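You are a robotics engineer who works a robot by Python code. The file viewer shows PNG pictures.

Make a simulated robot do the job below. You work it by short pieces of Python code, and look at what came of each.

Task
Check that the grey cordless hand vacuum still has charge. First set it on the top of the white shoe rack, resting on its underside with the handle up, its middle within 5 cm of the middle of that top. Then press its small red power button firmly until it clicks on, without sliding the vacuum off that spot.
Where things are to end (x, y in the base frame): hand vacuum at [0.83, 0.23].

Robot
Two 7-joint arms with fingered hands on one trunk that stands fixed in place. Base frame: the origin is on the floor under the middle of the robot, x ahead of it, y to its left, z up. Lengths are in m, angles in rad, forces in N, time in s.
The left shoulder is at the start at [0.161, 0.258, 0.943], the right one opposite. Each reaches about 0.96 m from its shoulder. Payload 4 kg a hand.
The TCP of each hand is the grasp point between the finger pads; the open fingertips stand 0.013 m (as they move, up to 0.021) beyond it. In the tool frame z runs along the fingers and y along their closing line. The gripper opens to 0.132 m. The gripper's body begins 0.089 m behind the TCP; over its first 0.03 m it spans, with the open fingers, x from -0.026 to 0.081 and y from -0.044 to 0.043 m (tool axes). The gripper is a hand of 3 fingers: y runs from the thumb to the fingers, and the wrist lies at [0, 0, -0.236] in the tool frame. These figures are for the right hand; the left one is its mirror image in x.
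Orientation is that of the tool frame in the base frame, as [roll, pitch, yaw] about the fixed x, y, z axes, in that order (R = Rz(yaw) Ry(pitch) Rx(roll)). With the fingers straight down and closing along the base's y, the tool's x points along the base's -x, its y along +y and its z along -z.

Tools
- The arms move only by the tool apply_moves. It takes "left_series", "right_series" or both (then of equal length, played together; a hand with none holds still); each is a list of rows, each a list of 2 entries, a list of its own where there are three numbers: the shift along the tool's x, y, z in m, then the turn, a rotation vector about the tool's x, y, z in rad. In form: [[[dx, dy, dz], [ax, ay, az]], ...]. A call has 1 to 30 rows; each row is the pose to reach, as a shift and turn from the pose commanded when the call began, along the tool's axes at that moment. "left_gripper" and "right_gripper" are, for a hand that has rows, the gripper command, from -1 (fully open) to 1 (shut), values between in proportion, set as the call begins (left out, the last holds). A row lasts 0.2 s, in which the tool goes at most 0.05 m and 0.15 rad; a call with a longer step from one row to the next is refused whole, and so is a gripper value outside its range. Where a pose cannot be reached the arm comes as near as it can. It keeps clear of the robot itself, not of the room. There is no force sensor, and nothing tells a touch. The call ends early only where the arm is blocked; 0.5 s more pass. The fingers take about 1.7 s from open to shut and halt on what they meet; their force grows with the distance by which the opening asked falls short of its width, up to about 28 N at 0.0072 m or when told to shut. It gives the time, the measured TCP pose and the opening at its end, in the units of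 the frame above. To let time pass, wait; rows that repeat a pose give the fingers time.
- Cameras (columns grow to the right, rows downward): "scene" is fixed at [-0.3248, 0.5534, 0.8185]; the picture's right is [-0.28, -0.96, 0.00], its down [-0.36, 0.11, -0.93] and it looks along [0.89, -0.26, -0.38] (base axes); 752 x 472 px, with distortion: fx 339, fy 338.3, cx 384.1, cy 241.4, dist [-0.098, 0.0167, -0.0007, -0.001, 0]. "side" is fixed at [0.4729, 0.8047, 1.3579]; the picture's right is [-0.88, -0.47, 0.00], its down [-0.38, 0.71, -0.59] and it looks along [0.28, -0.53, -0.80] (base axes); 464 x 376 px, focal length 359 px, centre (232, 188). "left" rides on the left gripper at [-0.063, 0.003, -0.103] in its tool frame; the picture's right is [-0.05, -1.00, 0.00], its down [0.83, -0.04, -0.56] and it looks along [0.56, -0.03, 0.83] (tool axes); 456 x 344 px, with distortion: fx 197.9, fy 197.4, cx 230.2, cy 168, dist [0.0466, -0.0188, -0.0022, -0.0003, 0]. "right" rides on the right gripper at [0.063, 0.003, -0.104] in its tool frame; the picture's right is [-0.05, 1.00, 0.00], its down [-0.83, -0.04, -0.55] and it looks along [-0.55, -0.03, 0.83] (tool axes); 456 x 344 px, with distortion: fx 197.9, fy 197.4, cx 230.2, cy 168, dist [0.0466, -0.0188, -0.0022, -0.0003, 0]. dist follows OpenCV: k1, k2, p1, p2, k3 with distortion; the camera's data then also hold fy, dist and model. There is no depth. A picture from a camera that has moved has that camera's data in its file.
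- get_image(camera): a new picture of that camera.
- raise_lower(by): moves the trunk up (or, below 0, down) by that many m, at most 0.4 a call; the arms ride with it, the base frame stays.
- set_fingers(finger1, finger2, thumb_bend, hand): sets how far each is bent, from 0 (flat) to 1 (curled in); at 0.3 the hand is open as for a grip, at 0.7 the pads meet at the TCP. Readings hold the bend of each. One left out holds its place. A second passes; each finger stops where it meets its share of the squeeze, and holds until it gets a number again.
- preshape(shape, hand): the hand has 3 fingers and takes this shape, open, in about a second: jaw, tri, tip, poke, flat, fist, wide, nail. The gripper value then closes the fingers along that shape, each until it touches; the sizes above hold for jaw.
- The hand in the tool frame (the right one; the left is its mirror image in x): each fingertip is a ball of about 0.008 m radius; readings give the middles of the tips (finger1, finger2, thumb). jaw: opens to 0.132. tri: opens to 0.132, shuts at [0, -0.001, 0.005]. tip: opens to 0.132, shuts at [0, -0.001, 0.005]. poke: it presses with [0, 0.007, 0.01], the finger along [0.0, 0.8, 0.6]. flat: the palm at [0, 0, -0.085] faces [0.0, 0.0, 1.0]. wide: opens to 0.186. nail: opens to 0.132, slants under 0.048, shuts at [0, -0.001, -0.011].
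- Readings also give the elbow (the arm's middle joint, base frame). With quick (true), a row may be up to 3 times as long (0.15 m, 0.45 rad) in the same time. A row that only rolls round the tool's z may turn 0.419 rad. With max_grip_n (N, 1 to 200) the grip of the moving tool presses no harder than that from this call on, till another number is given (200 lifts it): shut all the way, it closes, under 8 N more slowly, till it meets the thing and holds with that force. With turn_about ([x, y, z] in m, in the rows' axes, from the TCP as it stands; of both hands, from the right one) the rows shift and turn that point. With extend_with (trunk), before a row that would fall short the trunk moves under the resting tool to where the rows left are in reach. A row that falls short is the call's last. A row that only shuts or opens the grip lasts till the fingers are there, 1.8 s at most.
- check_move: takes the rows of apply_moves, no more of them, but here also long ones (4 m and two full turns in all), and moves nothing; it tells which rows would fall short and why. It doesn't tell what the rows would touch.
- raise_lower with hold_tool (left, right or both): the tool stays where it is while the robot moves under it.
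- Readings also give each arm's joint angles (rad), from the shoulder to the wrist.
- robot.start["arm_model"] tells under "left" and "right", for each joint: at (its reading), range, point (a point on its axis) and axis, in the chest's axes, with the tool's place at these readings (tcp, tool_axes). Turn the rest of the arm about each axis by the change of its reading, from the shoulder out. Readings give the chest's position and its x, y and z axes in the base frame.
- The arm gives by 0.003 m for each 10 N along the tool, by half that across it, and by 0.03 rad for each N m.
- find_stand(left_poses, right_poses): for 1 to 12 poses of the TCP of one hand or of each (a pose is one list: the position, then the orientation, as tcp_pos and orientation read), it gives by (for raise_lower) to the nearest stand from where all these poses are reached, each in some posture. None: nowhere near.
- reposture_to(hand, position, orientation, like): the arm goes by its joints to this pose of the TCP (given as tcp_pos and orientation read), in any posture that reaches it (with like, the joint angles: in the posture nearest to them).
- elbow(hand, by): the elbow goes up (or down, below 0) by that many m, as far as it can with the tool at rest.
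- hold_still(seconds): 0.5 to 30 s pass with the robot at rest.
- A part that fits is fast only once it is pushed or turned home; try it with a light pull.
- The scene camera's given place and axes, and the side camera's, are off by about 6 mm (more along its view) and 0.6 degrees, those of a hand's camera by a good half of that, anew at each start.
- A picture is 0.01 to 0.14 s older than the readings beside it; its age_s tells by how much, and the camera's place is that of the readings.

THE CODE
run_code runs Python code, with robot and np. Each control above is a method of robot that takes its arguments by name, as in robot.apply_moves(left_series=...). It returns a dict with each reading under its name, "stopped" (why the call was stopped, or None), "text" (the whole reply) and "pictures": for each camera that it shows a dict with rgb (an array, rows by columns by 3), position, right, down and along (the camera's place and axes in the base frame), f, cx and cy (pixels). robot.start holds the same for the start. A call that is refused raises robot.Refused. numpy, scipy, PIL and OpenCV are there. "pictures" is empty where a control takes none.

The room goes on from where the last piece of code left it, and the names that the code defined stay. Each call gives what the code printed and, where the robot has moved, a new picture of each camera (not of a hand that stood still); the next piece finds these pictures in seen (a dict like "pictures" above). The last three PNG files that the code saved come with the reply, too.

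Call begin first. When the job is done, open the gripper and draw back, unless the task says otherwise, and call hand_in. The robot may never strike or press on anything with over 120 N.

Request:
begin()

```text
The code runs in /workdir/runs/start0.
time: 0.0
left_tcp_pos: [0.4205, 0.5231, 0.873]
left_orientation: [-3.141, 0.0, -3.141]
left_width: 0.1319
left_shape: jaw
left_bend: [0.3, 0.3, 0.3]
left_fingertips: [[-0.0122, 0.0745, 0.0049], [0.012, 0.0733, 0.0052], [-0.001, -0.0752, 0.0041]]
left_joint angles: [1.089, 2.424, -0.695, 1.988, -0.913, 1.4, -1.749]
left_elbow: [0.043, 0.4946, 1.1569]
right_tcp_pos: [0.5599, 0.0222, 0.8475]
right_orientation: [-3.14, -0.001, -3.141]
right_width: 0.132
right_shape: jaw
right_bend: [0.3, 0.3, 0.3]
right_fingertips: [[0.0109, 0.0739, 0.005], [-0.0126, 0.0737, 0.0054], [-0.0003, -0.0749, 0.0045]]
right_joint angles: [2.079, 0.29, -1.236, 1.587, -1.543, 1.909, 2.876]
right_elbow: [0.4938, -0.3294, 0.9636]
trunk travel left (down, up): [-0.025, 0.437]
chest position: [0.1313, 0.0019, 0.9605]
chest axes: [[0.8833, -0.0008, -0.4689], [0.0, 1.0, -0.0018], [0.4689, 0.0016, 0.8833]]
at 0 s; pictures: scene, right, left, side
```

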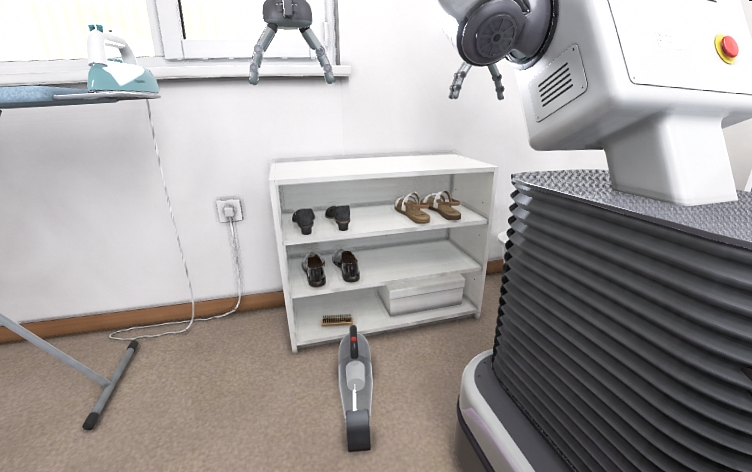

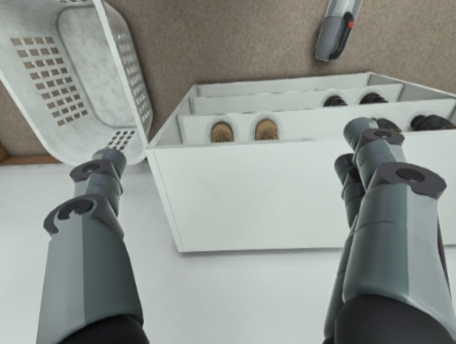

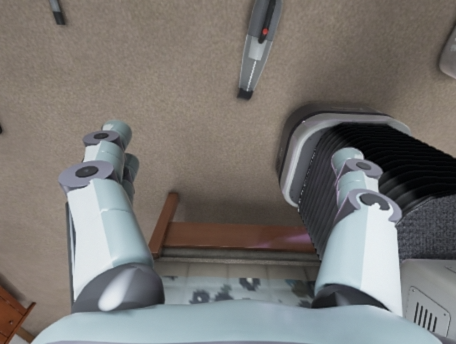

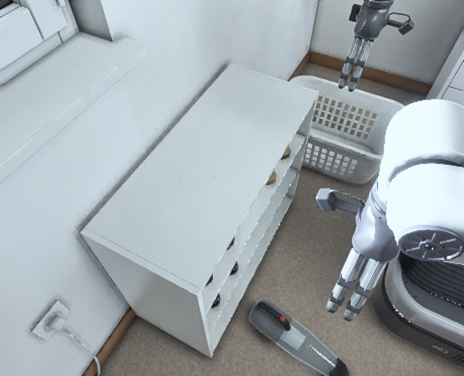

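```python
import json, cv2
from PIL import Image
S=robot.start
for k,v in S.items():
    if k not in('pictures','text'): print(k,':',v)
for c,p in S['pictures'].items():
    print(c,{k:(v if k!='rgb' else v.shape) for k,v in p.items()})
def crop(p,box,s,name):
    im=Image.fromarray(p['rgb']).crop(box); im=im.resize((int(im.width*s),int(im.height*s)),Image.BICUBIC); im.save(name)
crop(S['pictures']['scene'],(300,300,420,470),6,'a.png')
crop(S['pictures']['side'],(230,280,370,376),7,'b.png')
crop(S['pictures']['left'],(200,0,320,120),7,'c.png')
```

```text
stopped : None
time : 0.0
left_tcp_pos : [0.4205, 0.5231, 0.873]
left_orientation : [-3.141, 0.0, -3.141]
left_width : 0.1319
left_shape : jaw
left_bend : [0.3, 0.3, 0.3]
left_fingertips : [[-0.0122, 0.0745, 0.0049], [0.012, 0.0733, 0.0052], [-0.001, -0.0752, 0.0041]]
left_joint angles : [1.089, 2.424, -0.695, 1.988, -0.913, 1.4, -1.749]
left_elbow : [0.043, 0.4946, 1.1569]
right_tcp_pos : [0.5599, 0.0222, 0.8475]
right_orientation : [-3.14, -0.001, -3.141]
right_width : 0.132
right_shape : jaw
right_bend : [0.3, 0.3, 0.3]
right_fingertips : [[0.0109, 0.0739, 0.005], [-0.0126, 0.0737, 0.0054], [-0.0003, -0.0749, 0.0045]]
right_joint angles : [2.079, 0.29, -1.236, 1.587, -1.543, 1.909, 2.876]
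right_elbow : [0.4938, -0.3294, 0.9636]
trunk travel left (down, up) : [-0.025, 0.437]
chest position : [0.1313, 0.0019, 0.9605]
chest axes : [[0.8833, -0.0008, -0.4689], [0.0, 1.0, -0.0018], [0.4689, 0.0016, 0.8833]]
arm_model : {'left': {'at': [1.08996, 2.42444, -0.69377, 1.98758, -0.91211, 1.40045, -1.74847], 'range': [[-1.15192, 2.96706], [-0.40143, 2.56563], [-2.56563, 2.56563], [0.03491, 2.51327], [-2.86234, 2.86234], [-2.00713, 2.00713], [-3.00197, 3.00197]], 'point': [[0.0342, 0.183, -0.0007], [0.0341, 0.2565, -0.0005], [-0.0342, 0.3234, 0.0347], [-0.1708, 0.4946, 0.1324], [-0.0695, 0.5405, 0.1856], [0.1773, 0.5207, 0.2694], [0.2034, 0.5208, 0.221]], 'axis': [[0.0008, -1.0, -0.0016], [0.4574, -0.001, 0.8893], [0.6707, -0.6562, -0.3457], [0.1564, 0.5808, -0.7989], [-0.9345, -0.1749, -0.3101], [-0.1572, 0.9842, -0.0814], [-0.4733, -0.0027, 0.8809]], 'slides': [False, False, False, False, False, False, False], 'tcp': [0.2892, 0.5213, 0.0612], 'tool_axes': [[-0.8809, -0.0004, -0.4733], [-0.0016, 1.0, 0.0022], [0.4733, 0.0027, -0.8809]]}, 'right': {'at': [2.07869, 0.28972, -1.23639, 1.5872, -1.54374, 1.91009, 2.87648], 'range': [[-1.15192, 2.96706], [-0.40143, 2.56563], [-2.56563, 2.56563], [0.03491, 2.51327], [-2.86234, 2.86234], [-2.00713, 2.00713], [-3.00197, 3.00197]], 'point': [[0.0345, -0.1863, -0.0012], [0.0346, -0.2598, -0.0013], [0.1196, -0.2889, 0.0466], [0.3204, -0.3283, 0.1717], [0.3538, -0.2285, 0.2358], [0.3134, 0.0188, 0.3105], [0.3394, 0.0189, 0.262]], 'axis': [[0.0008, -1.0, -0.0016], [0.4914, 0.0018, -0.8709], [0.8349, -0.2856, 0.4705], [-0.5455, -0.3163, 0.7761], [0.0591, 0.9092, 0.4121], [-0.8505, 0.262, -0.4561], [0.4732, 0.0025, -0.8809]], 'slides': [False, False, False, False, False, False, False], 'tcp': [0.4252, 0.0194, 0.1022], 'tool_axes': [[-0.8809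, -0.0001, -0.4732], [-0.0012, 1.0, 0.0022], [0.4732, 0.0025, -0.8809]]}}
scene {'position': array([-0.3248,  0.5534,  0.8185]), 'right': array([-0.2813, -0.9596,  0.    ]), 'down': array([-0.3625,  0.1063, -0.9259]), 'along': array([ 0.8885, -0.2605, -0.3778]), 'f': 339.0, 'cx': 384.1, 'cy': 241.4, 'fy': 338.3, 'dist': array([-0.098 ,  0.0167, -0.0007, -0.001 ,  0.    ]), 'model': 'radial', 'age_s': 0.07, 'rgb': (472, 752, 3)}
right {'position': array([0.4966, 0.0254, 0.9513]), 'right': array([ 0.0511,  0.9987, -0.0017]), 'down': array([ 0.8311, -0.0416,  0.5545]), 'along': array([ 0.5538, -0.0296, -0.8322]), 'f': 197.9, 'cx': 230.2, 'cy': 168.0, 'fy': 197.4, 'dist': array([ 0.0466, -0.0188, -0.0022, -0.0003,  0.    ]), 'model': 'radial', 'age_s': 0.023, 'rgb': (344, 456, 3)}
left {'position': array([0.4831, 0.5272, 0.977 ]), 'right': array([ 5.420e-02, -9.985e-01,  7.000e-04]), 'down': array([-0.8298, -0.0447,  0.5563]), 'along': array([-0.5555, -0.0308, -0.831 ]), 'f': 197.9, 'cx': 230.2, 'cy': 168.0, 'fy': 197.4, 'dist': array([ 0.0466, -0.0188, -0.0022, -0.0003,  0.    ]), 'model': 'radial', 'age_s': 0.016, 'rgb': (344, 456, 3)}
side {'position': array([0.4729, 0.8047, 1.3579]), 'right': array([-0.8837, -0.468 ,  0.    ]), 'down': array([-0.3762,  0.7103, -0.595 ]), 'along': array([ 0.2785, -0.5258, -0.8037]), 'f': 358.6, 'cx': 232.0, 'cy': 188.0, 'age_s': 0.081, 'rgb': (376, 464, 3)}
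at 0 s; pictures: a.png, b.png, c.png
```

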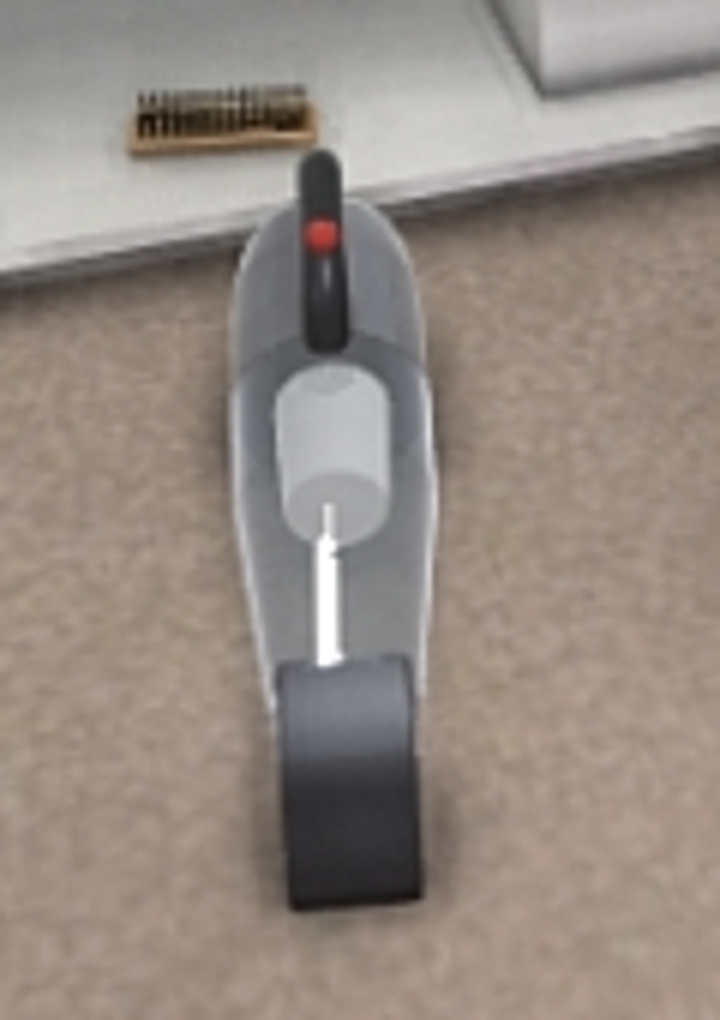

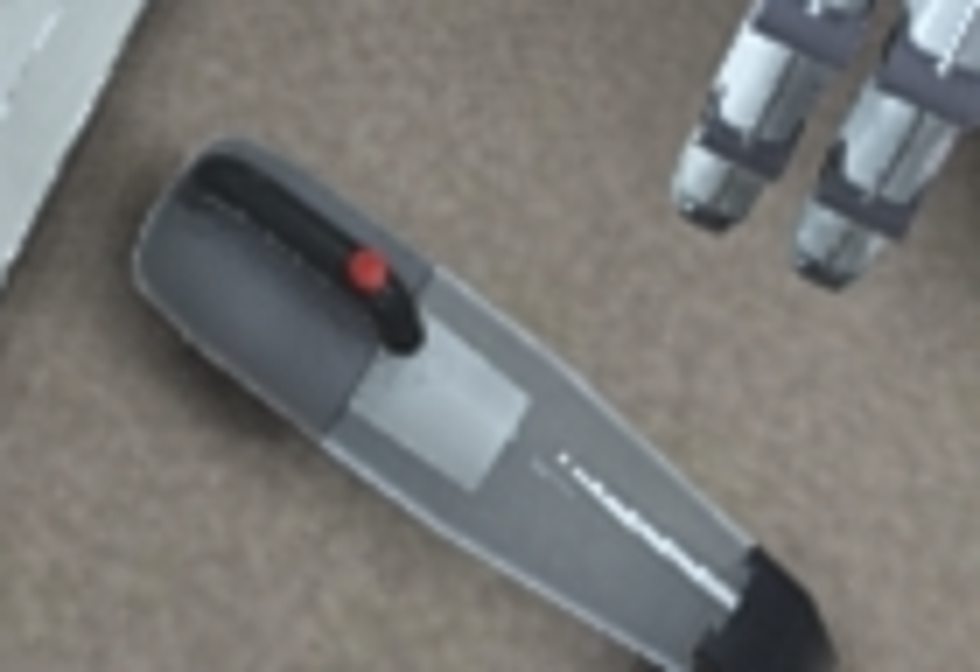

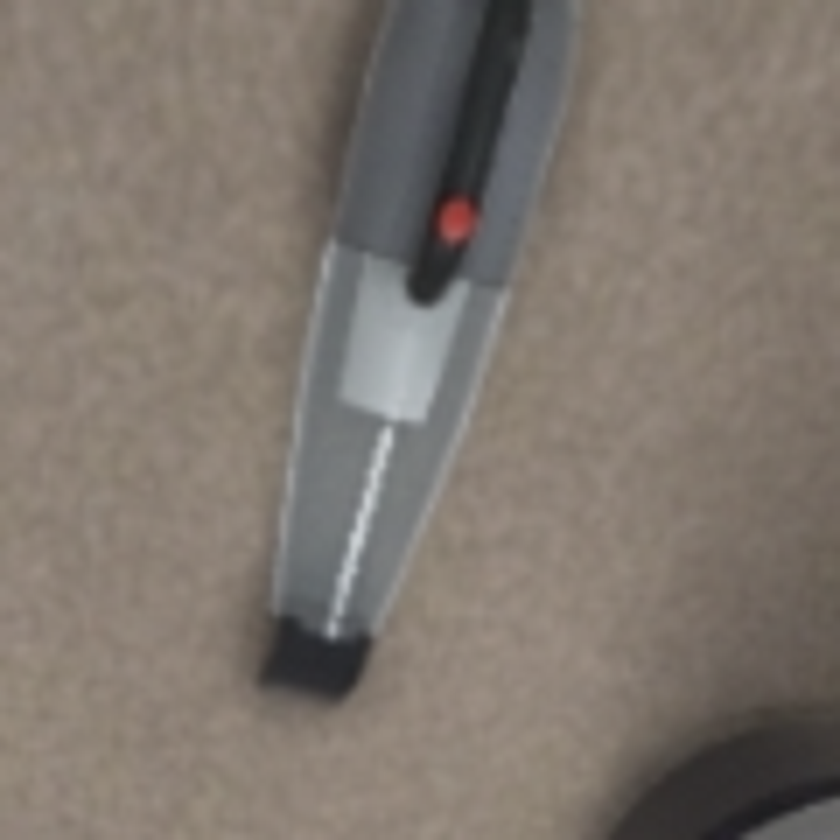

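```python
from scipy.spatial.transform import Rotation as Rot
def K(p): return np.array([[p['f'],0,p['cx']],[0,p.get('fy',p['f']),p['cy']],[0,0,1.]])
def D(p): return np.array(p.get('dist',np.zeros(5)),float)
def RC(p): return np.array([p['right'],p['down'],p['along']],float)
def ray(p,u,v):
    n=cv2.undistortPointsIter(np.array([[[u,v]]],float),K(p),D(p),None,None,(3,100,1e-9))[0,0]
    d=RC(p).T@np.array([n[0],n[1],1.]); return np.array(p['position'],float),d/np.linalg.norm(d)
def onz(p,u,v,z):
    o,d=ray(p,u,v); return o+d*(z-o[2])/d[2]
def proj(p,X):
    X=np.atleast_2d(np.array(X,float)); Y=(X-p['position'])@RC(p).T
    return cv2.projectPoints(Y,np.zeros(3),np.zeros(3),K(p),D(p))[0][:,0]
def tri(*obs):
    A=np.zeros((3,3));b=np.zeros(3);rs=[]
    for p,u,v in obs:
        o,d=ray(p,u,v);M=np.eye(3)-np.outer(d,d);A+=M;b+=M@o;rs.append((o,M))
    X=np.linalg.solve(A,b); return X.round(4),[round(float(np.linalg.norm(M@(X-o))),4) for o,M in rs]
def redblob(p,box=None):
    im=p['rgb'].astype(float); m=(im[...,0]>1.7*im[...,1])&(im[...,0]>1.7*im[...,2])&(im[...,0]>90)
    n,l,st,c=cv2.connectedComponentsWithStats(m.astype(np.uint8))
    return [(c[i].round(1),st[i,4]) for i in range(1,n) if st[i,4]>=4]
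P=S['pictures']
for c in P: print(c,redblob(P[c]))
sc,sd,L,R_=P['scene'],P['side'],P['left'],P['right']
print('button',tri((sc,353.2,338.8),(sd,282.2,318),(L,264.8,30.6)))
print('nozzle',onz(sc,348,451,0),onz(sc,370.5,449.5,0),onz(L,237,97.5,0),onz(L,248.5,100,0))
print('rack top FL',tri((sc,269,180),(sd,198,291)))
print('rack top FR',tri((sc,497,167),(sd,318,92),(R_,146,149)))
print('rack top BL',tri((sc,272,163),(sd,81,232)))
print('rack top BR',tri((sc,454,154),(sd,230,64),(R_,180,252)))
print('rack foot',tri((sc,293,352),(sd,211,357)))
crop(P['right'],(290,0,410,90),8,'a.png')
crop(P['side'],(0,0,464,376),2.5,'b.png')
crop(P['scene'],(230,120,530,470),3,'c.png')
```

```text
scene [(array([728.3,  47.2]), np.int32(200)), (array([353.2, 338.7]), np.int32(26))]
right [(array([350. ,  24.2]), np.int32(25))]
left [(array([264.9,  30.8]), np.int32(21)), (array([  3.3, 294. ]), np.int32(50)), (array([  8.4, 316.6]), np.int32(521)), (array([  2. , 338.3]), np.int32(36))]
side [(array([281.7, 318.1]), np.int32(18))]
button (array([0.4951, 0.4116, 0.1623]), [0.0016, 0.0016, 0.0005])
nozzle [ 2.50494641e-01  4.81309088e-01 -1.11022302e-16] [ 2.38810416e-01  4.24458019e-01 -1.11022302e-16] [0.23637929 0.48057338 0.        ] [0.22773833 0.42458117 0.        ]
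rack top FL (array([0.6639, 0.5983, 0.6242]), [0.0023, 0.0023])
rack top FR (array([ 0.6638, -0.1375,  0.6253]), [0.0017, 0.0007, 0.0017])
rack top BL (array([0.9807, 0.5999, 0.6222]), [0.002, 0.002])
rack top BR (array([ 0.9792, -0.1358,  0.6269]), [0.0004, 0.0007, 0.001])
rack foot (array([0.6628, 0.5994, 0.0156]), [0.0026, 0.0026])
at 0 s; pictures: a.png, b.png, c.png
```

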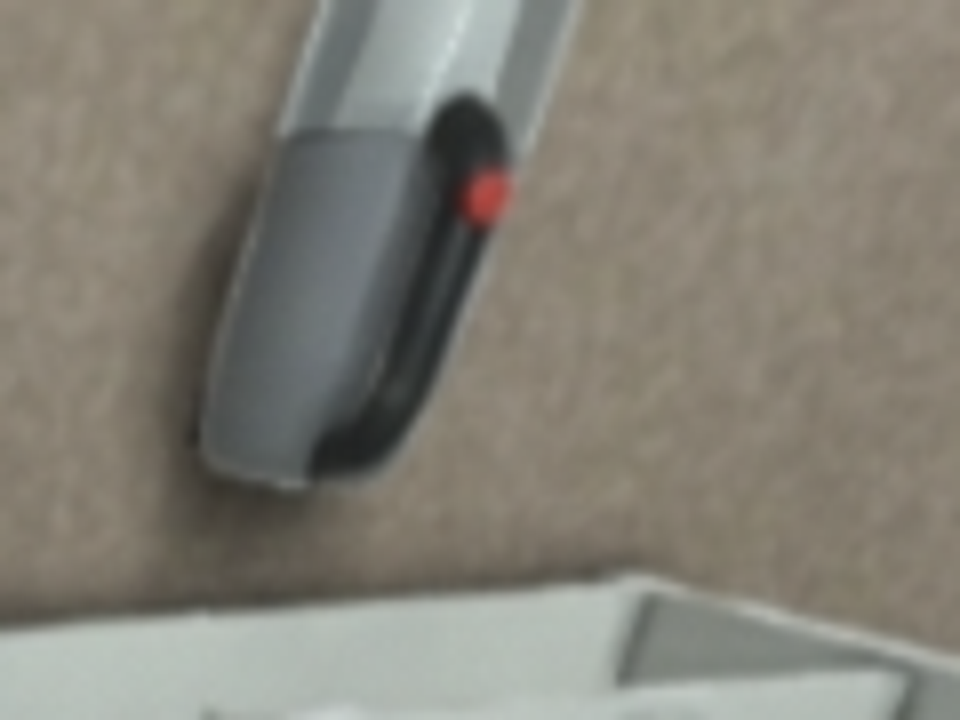

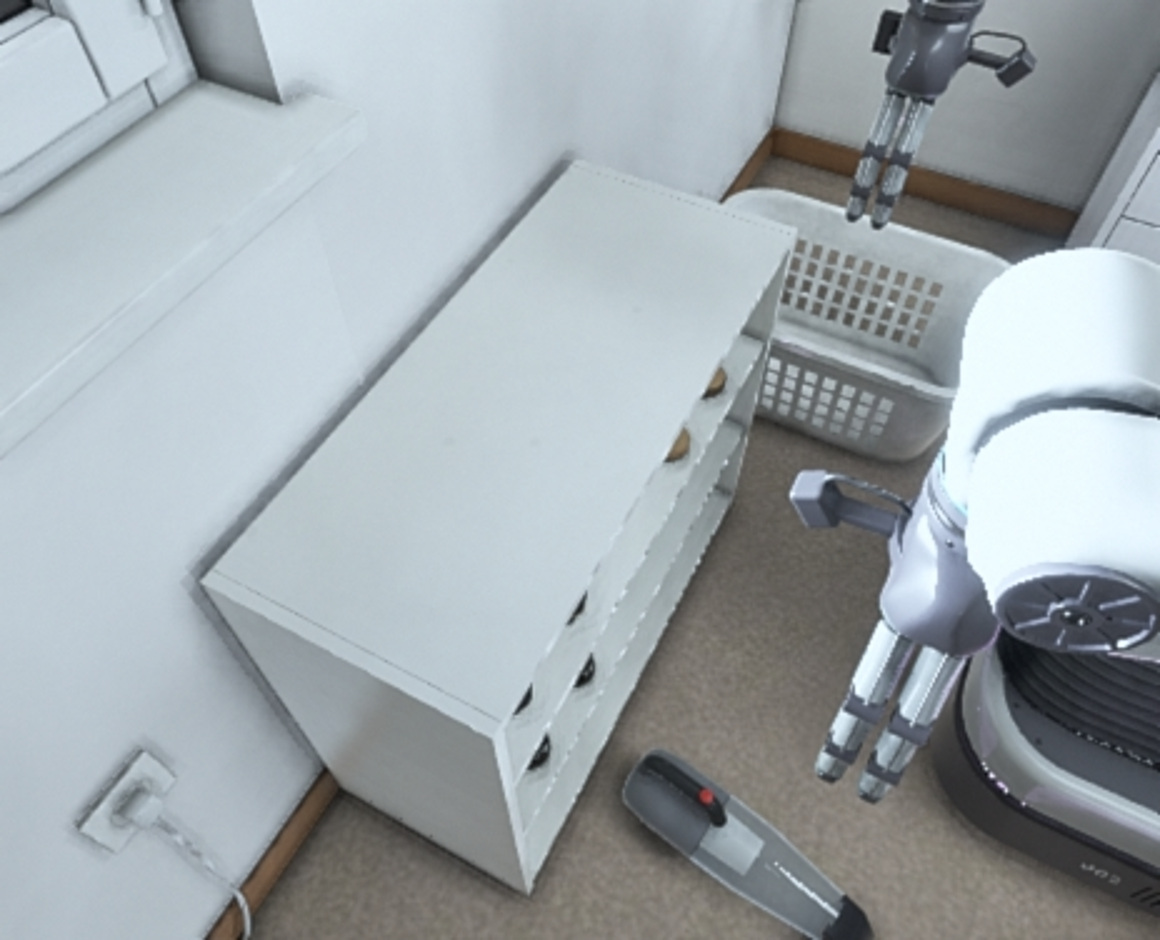

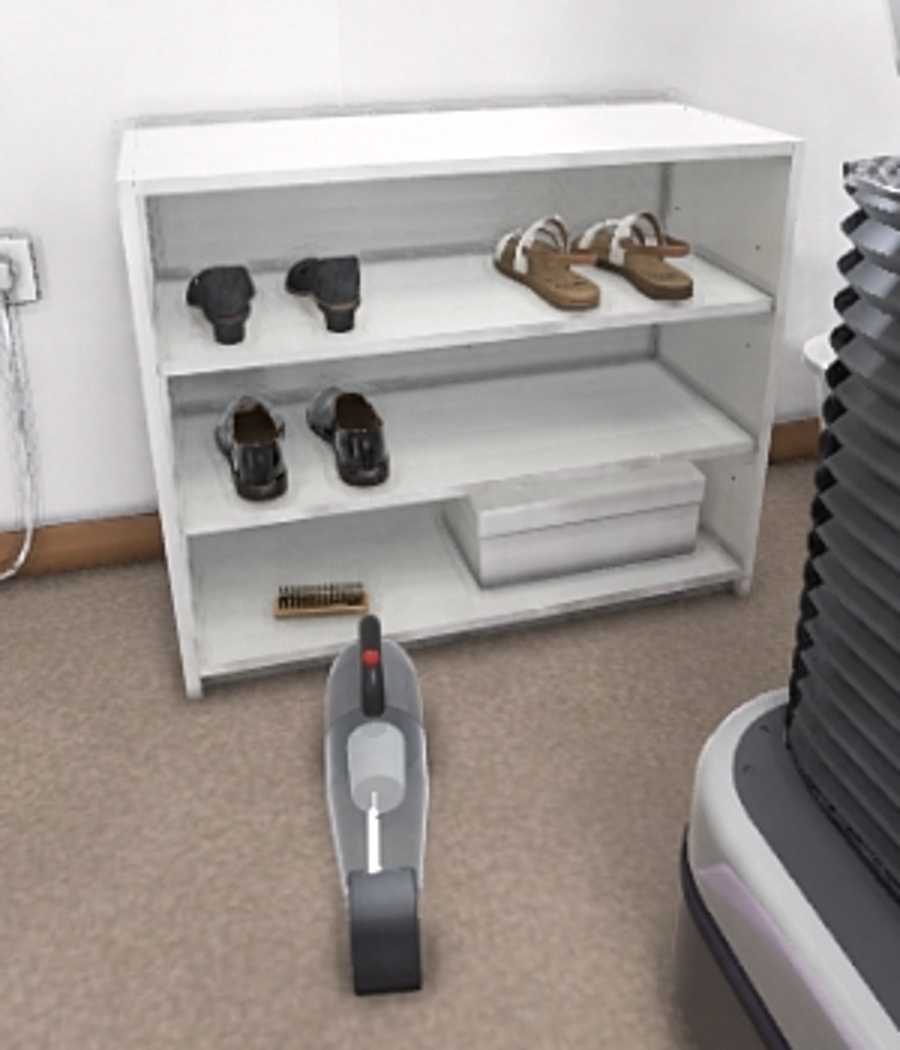

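```python
print('sill',tri((sc,351,66),(sd,145,45)))
def Rof(o): return Rot.from_euler('xyz',o).as_matrix()
def Eof(R): return Rot.from_matrix(R).as_euler('xyz').tolist()
RD=np.diag([-1.,1,-1])
def Rz(d): return Rot.from_euler('z',d,degrees=True).as_matrix()
def Ry(d): return Rot.from_euler('y',d,degrees=True).as_matrix()
def Rx(d): return Rot.from_euler('x',d,degrees=True).as_matrix()
cmd={h:[np.array(S[h+'_tcp_pos']),Rof(S[h+'_orientation'])] for h in('left','right')}
last=S
def sync(h,r=None):
    r=r or last; cmd[h]=[np.array(r[h+'_tcp_pos']),Rof(r[h+'_orientation'])]
def rows_for(h,wps,step=0.03,astep=0.1,start=None):
    p0,R0=start or cmd[h]; rows=[];poses=[]; pa,Ra=p0,R0
    for pb,Rb in wps:
        pb=np.array(pb,float); Rb=Ra if Rb is None else Rb
        rv=Rot.from_matrix(Ra.T@Rb).as_rotvec()
        n=max(1,int(np.ceil(max(np.linalg.norm(pb-pa)/step,np.linalg.norm(rv)/astep)-1e-9)))
        for i in range(1,n+1):
            p=pa+(pb-pa)*i/n; Rm=Ra@Rot.from_rotvec(rv*i/n).as_matrix(); poses.append((p,Rm))
        pa,Ra=pb,Rb
    return poses
def rel(p0,R0,poses): return [[(R0.T@(p-p0)).tolist(),Rot.from_matrix(R0.T@Rm).as_rotvec().tolist()] for p,Rm in poses]
def show(r,h):
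    print('t',r.get('time'),'stop',r['stopped'],'|',h,r[h+'_tcp_pos'],r[h+'_orientation'],'w',r[h+'_width'],'bend',r[h+'_bend'],'\n  q',r[h+'_joint angles'],'elbow',r[h+'_elbow'],'chest',r['chest position'])
def go(h,wps,step=0.03,astep=0.1,grip=None,**kw):
    global last
    poses=rows_for(h,wps,step,astep)
    while poses:
        ch,poses=poses[:30],poses[30:]
        a={h+'_series':rel(*cmd[h],ch)}
        if grip is not None:a[h+'_gripper']=grip
        last=robot.apply_moves(**a,**kw)
        cmd[h]=[ch[-1][0],ch[-1][1]]
        if last['stopped']:
            print(last['text']); sync(h); break
    show(last,h); return last
def chk(h,wps,step=0.08,astep=0.3):
    poses=rows_for(h,wps,step,astep)
    r=robot.check_move(**{h+'_series':rel(*cmd[h],poses[:30])}); print(len(poses),r['text']); return r
Rg=Rz(-9)@RD
chk('left',[([0.52,0.41,0.5],Rg),([0.52,0.41,0.13],Rg)])
for turn in(99,-81):
    Rp=Rz(turn)@Rg; yy=0.231+np.sign(turn)*0.09
    print(turn); chk('left',[([0.52,0.41,0.5],Rg),([0.52,0.41,0.13],Rg),([0.48,0.41,0.85],Rg),([0.6,0.35,0.85],Rp),([0.825,yy,0.85],Rp),([0.825,yy,0.76],Rp)],0.12,0.4)
```

```text
sill (array([0.9371, 0.3022, 0.9491]), [0.0004, 0.0004])
11 every row is in reach
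left fingertips at the last pose, as now bent (base frame): [[0.543, 0.482, 0.127], [0.519, 0.486, 0.127], [0.507, 0.337, 0.128]]
99
23 left hand would fall short: row 22, 23 (row 22: joint 2 at its end (1 is at the shoulder); short by 0.017 m and 0.0 rad; another posture of the arm reaches the last pose; with extend_with the robot looks for a place from which the rows are in reach)
left fingertips at the last pose, as now bent (base frame): [[0.75, 0.333, 0.757], [0.75, 0.309, 0.757], [0.899, 0.321, 0.758]]
-81
23 every row is in reach
left fingertips at the last pose, as now bent (base frame): [[0.898, 0.129, 0.757], [0.898, 0.153, 0.757], [0.749, 0.141, 0.758]]
at 0 s; pictures: scene, side
```

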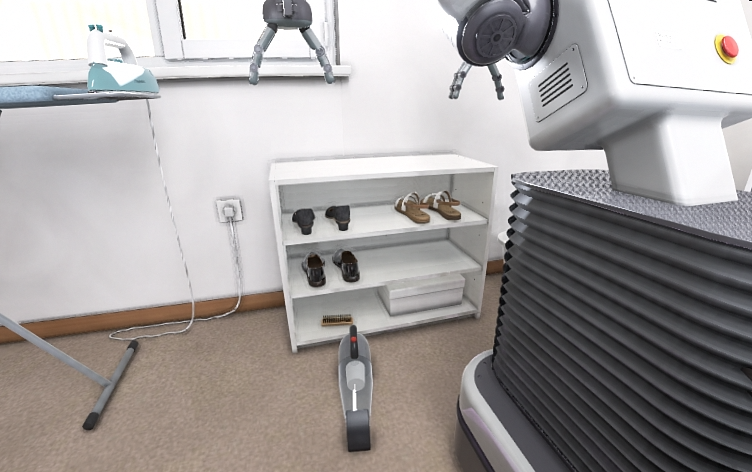

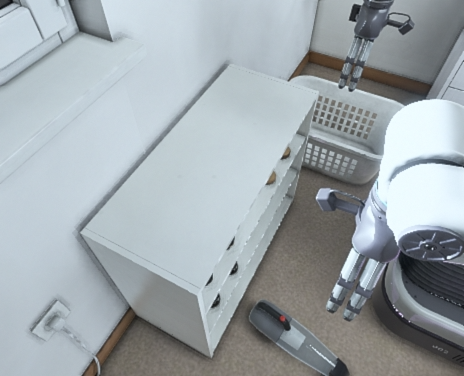

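```python
print('board leg',onz(sc,90,427,0),onz(sc,135,343,0),'board tip if z .85',onz(sc,158,92,0.85))
Rv=Rz(-9)@Rx(-20)@Rz(90)@RD
print(Rv.round(2))
chk('left',[([0.48,0.56,0.55],Rz(30)@RD),([0.52,0.58,0.30],Rv)])
r=go('left',[([0.48,0.56,0.55],Rz(30)@RD)],0.04,0.12)
```

```text
board leg [0.49029434 1.18399553 0.        ] [0.87978105 1.18850168 0.        ] board tip if z .85 [0.37400548 0.7587991  0.85      ]
[[-0.15 -0.99 -0.05]
 [-0.93  0.16 -0.34]
 [ 0.34 -0.   -0.94]]
9 every row is in reach
left fingertips at the last pose, as now bent (base frame): [[0.447, 0.602, 0.294], [0.444, 0.58, 0.302], [0.593, 0.568, 0.299]]
t 3.0 stop None | left [0.4792, 0.5615, 0.5521] [-3.14, -0.001, -2.614] w 0.1319 bend [0.3, 0.3, 0.3] 
  q [0.614, 1.841, -0.766, 1.752, -1.37, 0.911, -1.054] elbow [0.1742, 0.5914, 1.0096] chest [0.1334, 0.0022, 0.9597]
at 3 s; pictures: scene, left, side
```

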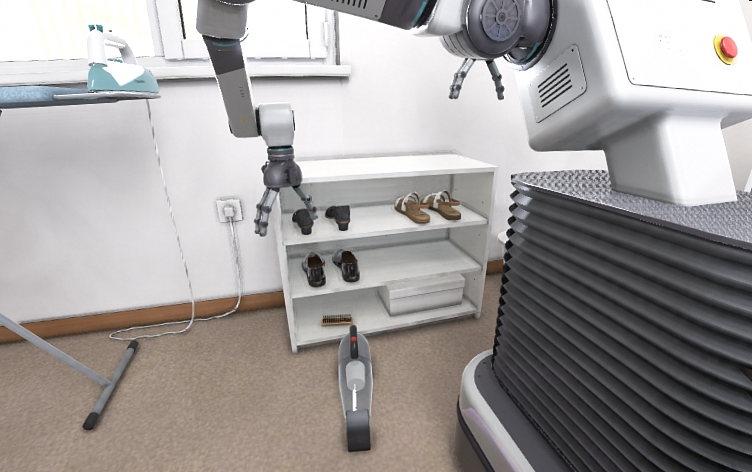

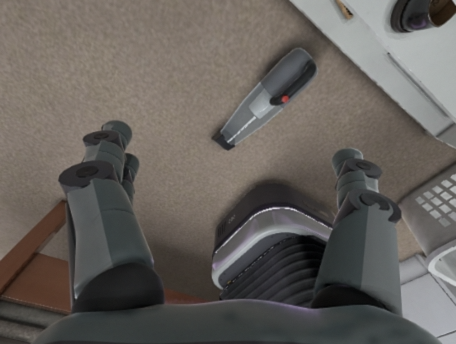

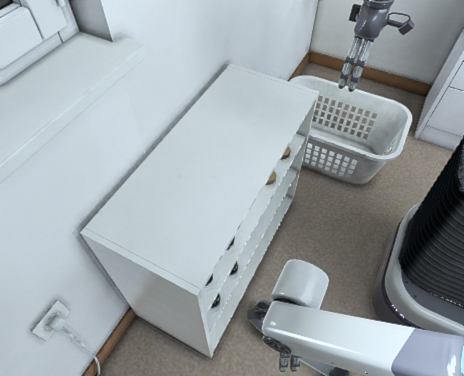

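```python
V1=seen['left']
r=go('left',[([0.50,0.56,0.22],Rv)],0.035,0.1)
V2=robot.get_image(camera='left')['pictures']['left']
crop(V2,(0,0,456,344),2.6,'a.png')
print(redblob(V1),redblob(V2))
```

```text
t 8.7 stop None | left [0.5019, 0.5637, 0.2207] [3.136, -0.353, -1.728] w 0.1319 bend [0.3, 0.3, 0.3] 
  q [1.122, 0.688, -2.505, 0.213, 0.26, 1.014, -1.243] elbow [0.3062, 0.4589, 0.7081] chest [0.1329, 0.0025, 0.9602]
[(array([284.9,  98.3]), np.int32(34))] [(array([241.4, 186.5]), np.int32(61))]
at 9 s; pictures: scene, left, side, a.png
```

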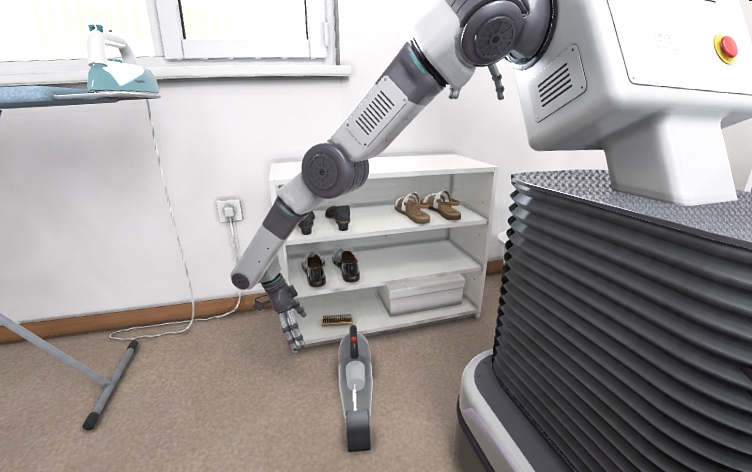

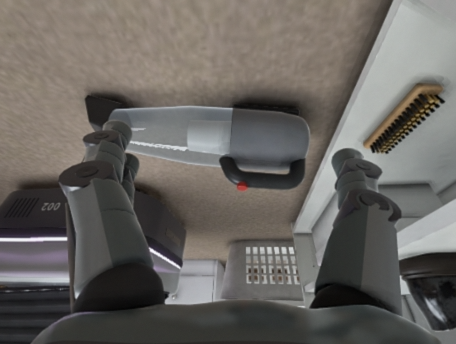

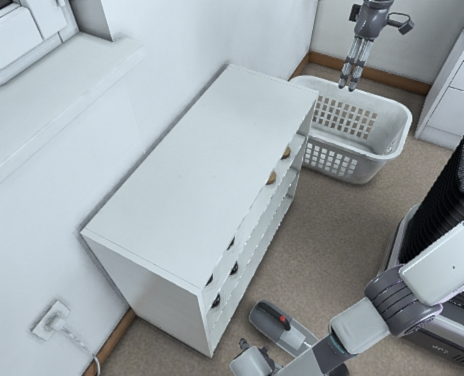

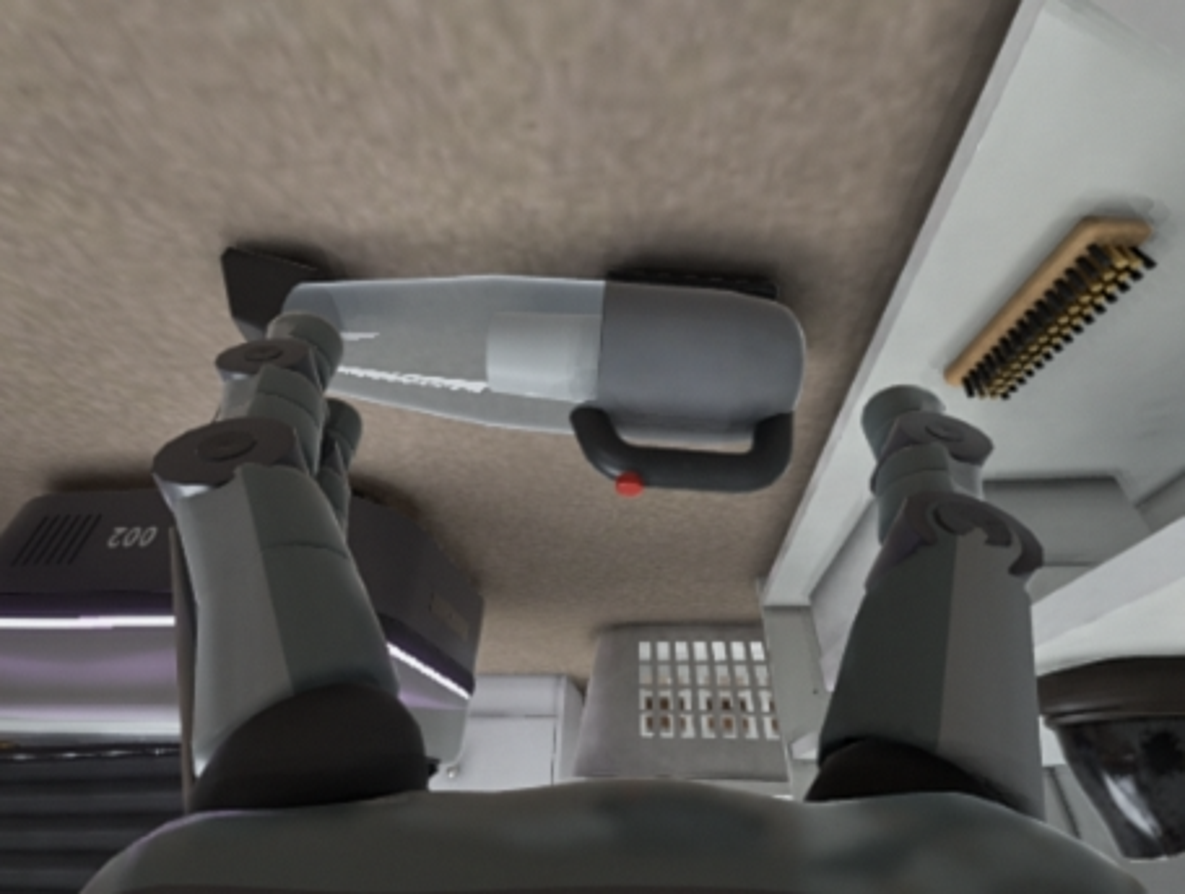

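```python
B0,e=tri((sc,353.2,338.7),(sd,281.7,318.1),(L,264.9,30.8),(R_,350,24.2),(V1,284.9,98.3),(V2,241.4,186.5));print(B0,e)
print(tri((L,264.9,30.8),(V1,284.9,98.3),(V2,241.4,186.5)))
def rect(p,O,ax,ay,xr,yr,res=0.0005,name=None,grid=0.02):
    xs=np.arange(xr[0],xr[1],res);ys=np.arange(yr[1],yr[0],-res)
    X,Y=np.meshgrid(xs,ys);W=np.array(O)+X.reshape(-1,1)*np.array(ax)+Y.reshape(-1,1)*np.array(ay)
    uv=proj(p,W).reshape(len(ys),len(xs),2).astype(np.float32)
    im=cv2.remap(p['rgb'],uv[...,0],uv[...,1],cv2.INTER_CUBIC); ov=im.copy()
    for g in np.arange(np.ceil(xr[0]/grid)*grid,xr[1],grid):
        u=int((g-xr[0])/res);cv2.line(ov,(u,0),(u,im.shape[0]),(0,255,255),1)
    for g in np.arange(np.ceil(yr[0]/grid)*grid,yr[1],grid):
        v=int((yr[1]-g)/res);cv2.line(ov,(0,v),(im.shape[1],v),(0,255,255),1)
    im=cv2.addWeighted(im,0.8,ov,0.2,0)
    for g in np.arange(np.ceil(xr[0]/grid)*grid,xr[1],grid):
        u=int((g-xr[0])/res);cv2.putText(im,'%d'%round(g*100),(u+1,12),0,0.4,(255,255,0),1)
    for g in np.arange(np.ceil(yr[0]/grid)*grid,yr[1],grid):
        v=int((yr[1]-g)/res);cv2.putText(im,'%d'%round(g*100),(0,v-1),0,0.4,(255,255,0),1)
    if name: Image.fromarray(im).save(name)
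    return im
ax=Rz(-9)[:,0];ay=Rz(-9)[:,1]
O=np.array([B0[0],B0[1],0])
rect(V2,O,ax,[0,0,1],(-0.3,0.18),(-0.04,0.2),0.0004,'a.png')
rect(V1,O+[0,0,0.055],ax,ay,(-0.3,0.18),(-0.1,0.1),0.0004,'b.png')
rect(V1,O+[0,0,0.147],ax,ay,(-0.3,0.18),(-0.1,0.1),0.0004,'c.png');
```

```text
[0.4973 0.4105 0.1528] [0.0069, 0.0015, 0.0023, 0.0033, 0.0005, 0.0054]
(array([0.4972, 0.4087, 0.1459]), [0.0019, 0.0003, 0.0021])
at 9 s; pictures: a.png, b.png, c.png
```

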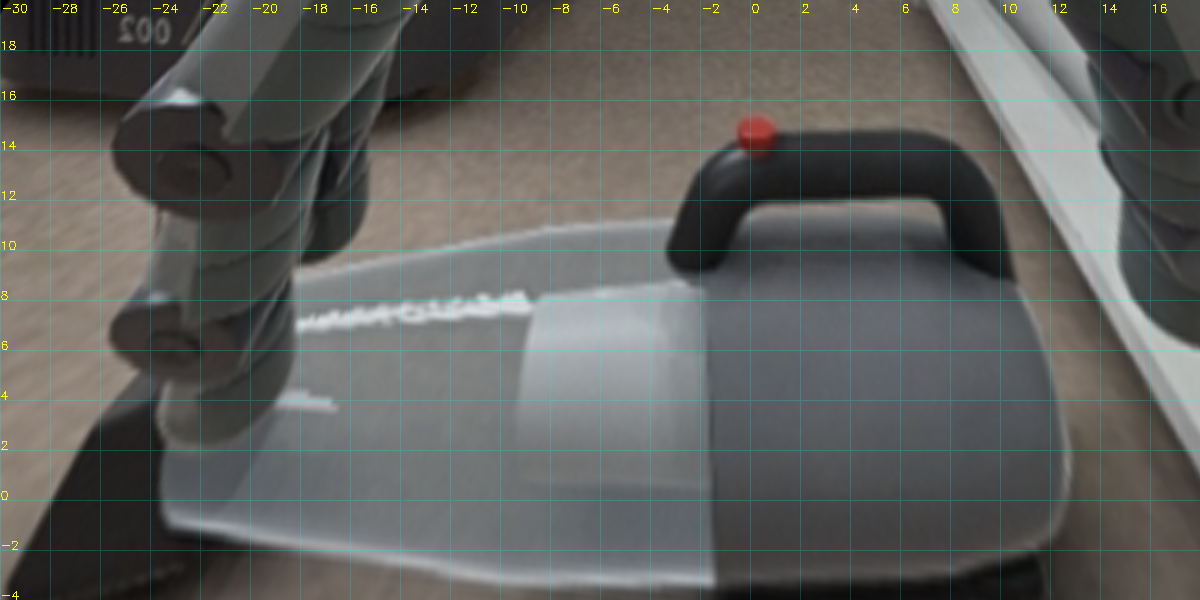

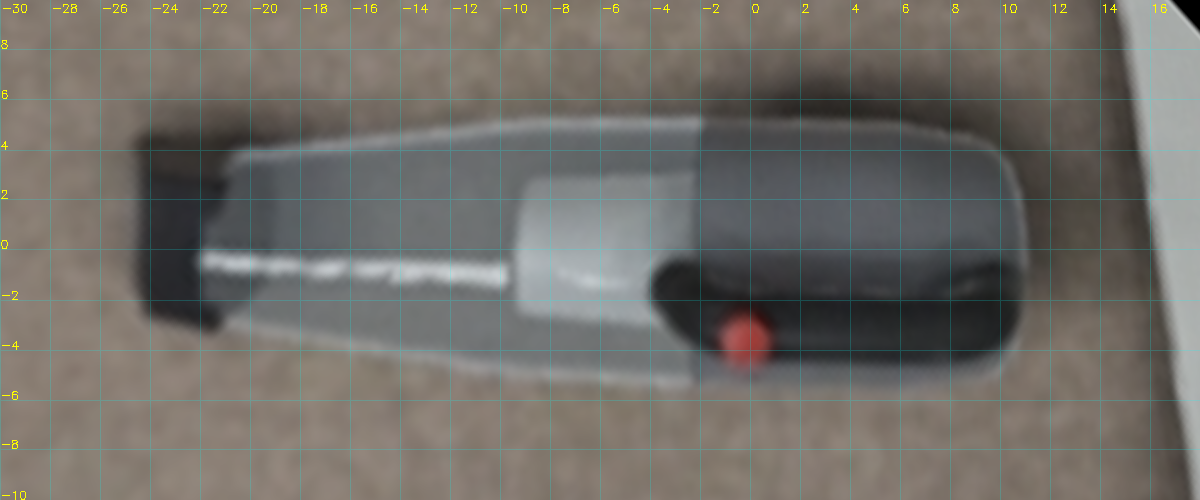

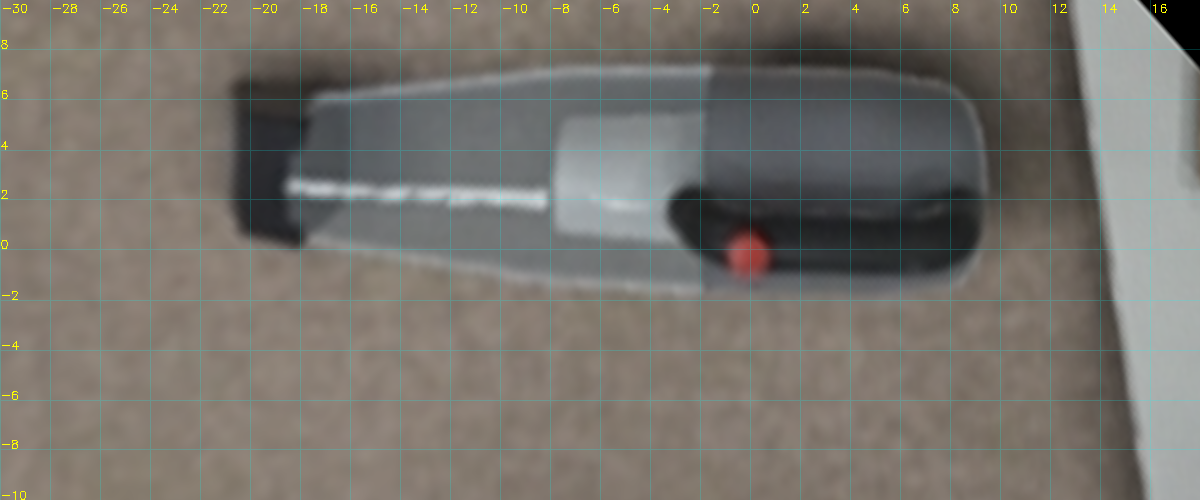

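```python
r=go('left',[([0.48,0.53,0.32],Rz(45)@RD),([0.48,0.42,0.32],Rg)],0.035,0.1)
def img(c): return robot.get_image(camera=c)['pictures'][c]
V3=img('left')
def prof(p,h,name=None):
    pos=np.array(last[h+'_tcp_pos']);Rm=Rof(last[h+'_orientation'])
    return rect(p,pos+Rm[:,0]*(-0.01 if h=='left' else 0.01),Rm[:,1],-Rm[:,2],(-0.1,0.1),(-0.04,0.1),0.0004,name,0.01)
ims=[prof(V3,'left')]
for g in(-0.45,0.65,1.0):
    last=robot.apply_moves(left_series=[[[0,0,0],[0,0,0]]],left_gripper=g)
    print(g,last['left_width'],last['left_bend'],last['left_fingertips'])
    ims.append(prof(img('left'),'left'))
Image.fromarray(np.vstack([np.hstack(ims[:2]),np.hstack(ims[2:])])).save('a.png')
crop(img('scene'),(300,220,420,340),7,'b.png')
crop(V3,(0,0,456,344),2.5,'c.png')
```

```text
t 12.9 stop None | left [0.4793, 0.4204, 0.3214] [-3.14, -0.001, 2.983] w 0.1319 bend [0.3, 0.3, 0.3] 
  q [1.637, 1.161, -2.112, 1.527, -1.785, 0.648, -1.206] elbow [0.2986, 0.561, 0.8645] chest [0.133, 0.0024, 0.9599]
-0.45 0.0962 [0.41, 0.41, 0.41] [[-0.0121, 0.056, 0.0056], [0.0117, 0.056, 0.0054], [-0.0002, -0.0565, 0.0046]]
0.65 0.0214 [0.64, 0.64, 0.63] [[-0.0117, 0.0178, 0.005], [0.0123, 0.0182, 0.005], [0.001, -0.0192, 0.0036]]
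1.0 0.0 [0.72, 0.72, 0.7] [[-0.0116, 0.0043, 0.0035], [0.0123, 0.0038, 0.0036], [0.0006, -0.0023, 0.0013]]
at 18 s; pictures: scene, left, side, a.png, b.png, c.png
```

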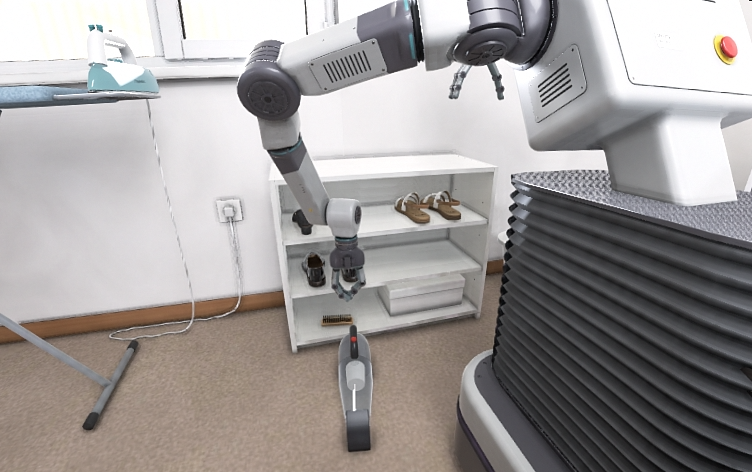

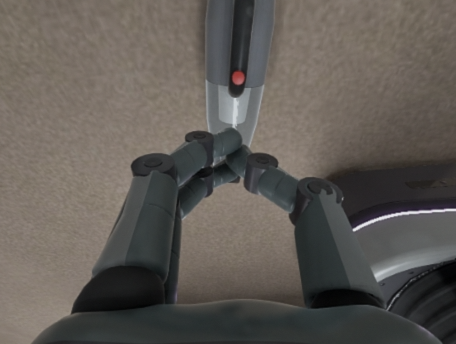

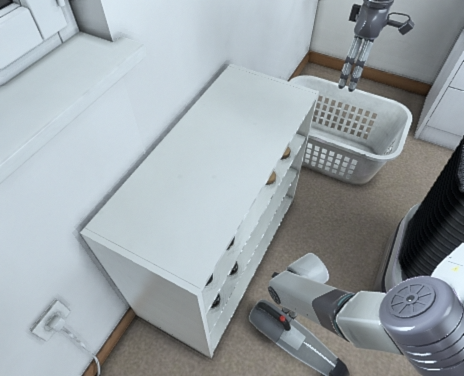

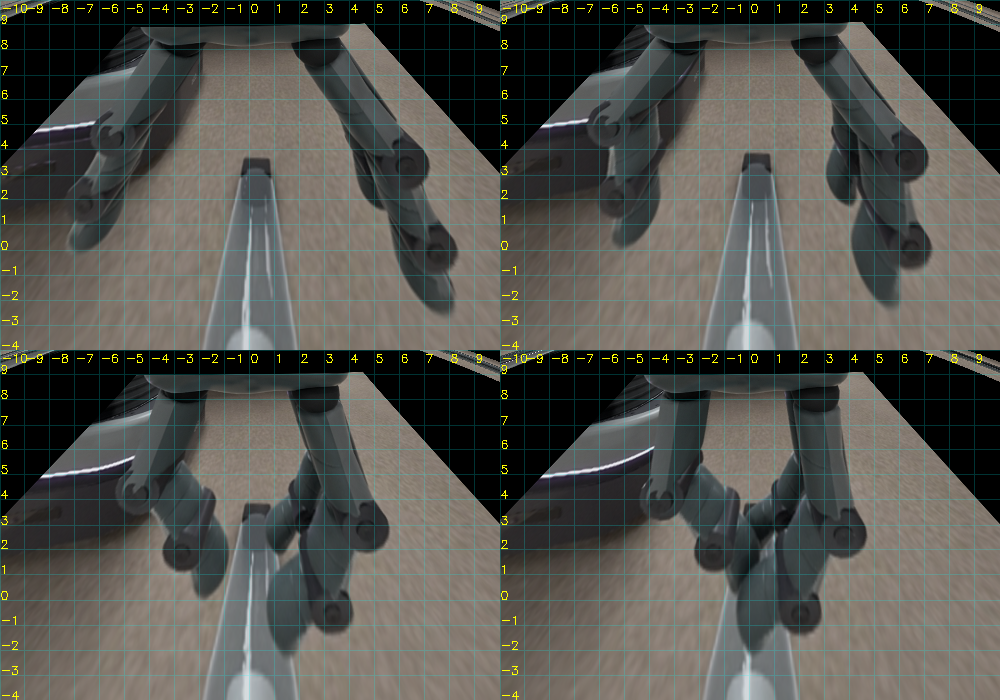

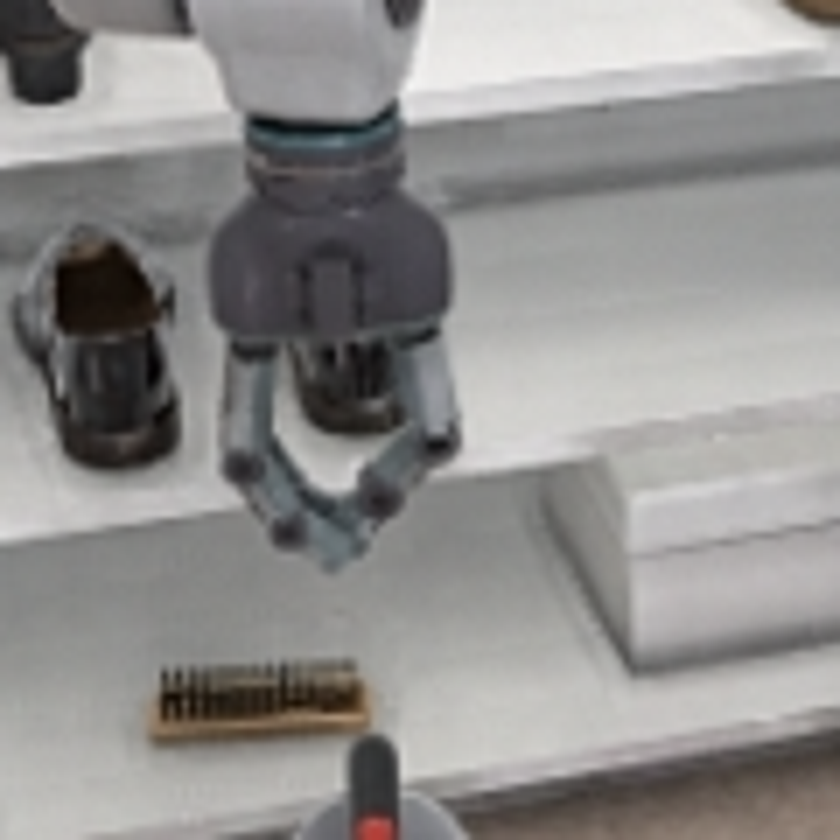

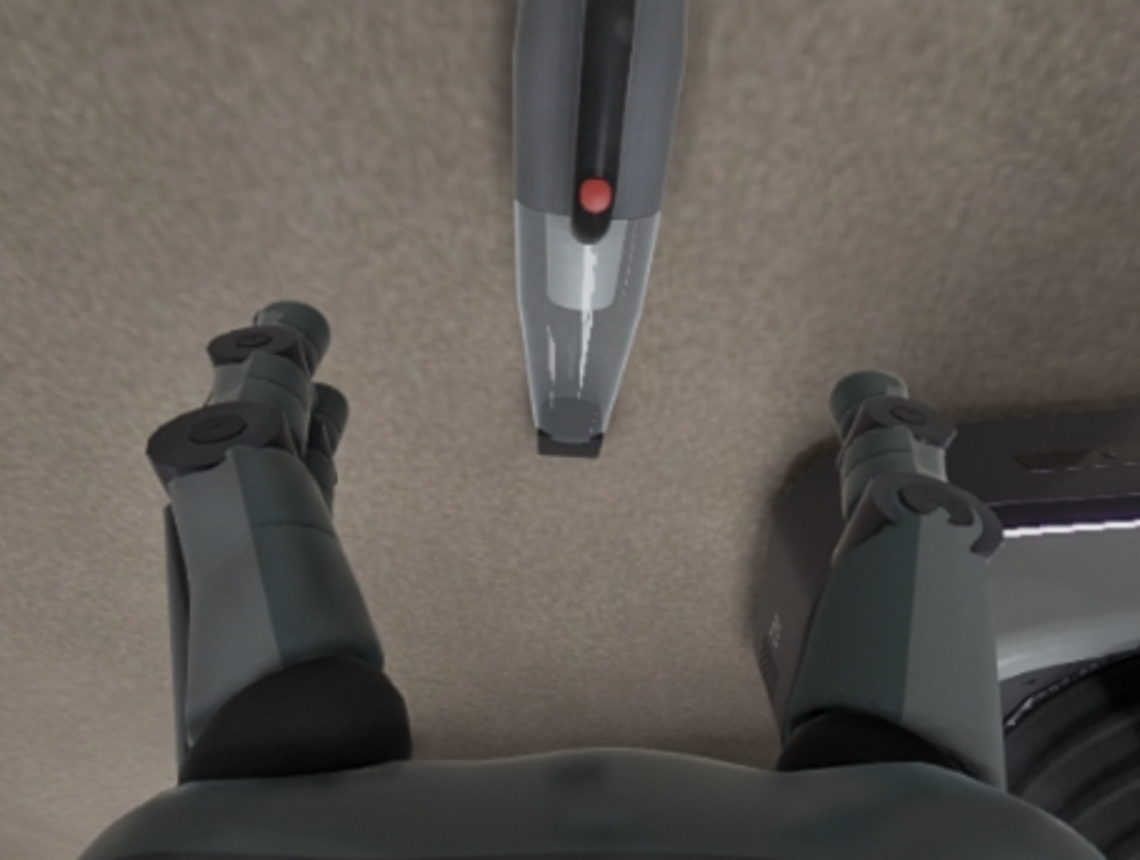

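```python
print(redblob(V3))
b3=redblob(V3)[0][0]
B1,e=tri((V1,284.9,98.3),(V2,241.4,186.5),(V3,*b3));print(B1,e)
O=np.array([B1[0],B1[1],0])
r=go('left',[([0.522,0.406,0.23],Rg)],0.02,0.1,grip=-0.1)
V4=img('left');print(redblob(V4))
b4=redblob(V4)[0][0]
print(tri((V2,241.4,186.5),(V3,*b3),(V4,*b4)),tri((V3,*b3),(V4,*b4)))
rect(V4,O+[0,0,0.135],ax,ay,(-0.1,0.14),(-0.06,0.06),0.00025,'a.png',0.01)
rect(V3,O+[0,0,0.135],ax,ay,(-0.1,0.14),(-0.06,0.06),0.00025,'b.png',0.01)
rect(V2,O,ax,[0,0,1],(-0.1,0.14),(0.06,0.18),0.00025,'c.png',0.01);
```

```text
[(array([237.3,  76.6]), np.int32(110))]
[0.4972 0.4095 0.1471] [0.0005, 0.0023, 0.0021]
t 20.0 stop None | left [0.5217, 0.4076, 0.2311] [-3.141, -0.003, 2.986] w 0.0715 bend [0.48, 0.48, 0.48] 
  q [1.422, 0.878, -2.03, 1.108, -1.566, 0.546, -1.396] elbow [0.3446, 0.5027, 0.7912] chest [0.1332, 0.0022, 0.9599]
[(array([229.6, 137.1]), np.int32(87))]
(array([0.4969, 0.4109, 0.1482]), [0.0027, 0.002, 0.0013]) (array([0.4954, 0.4108, 0.1479]), [0.001, 0.001])
at 20 s; pictures: scene, left, side, a.png, b.png, c.png
```

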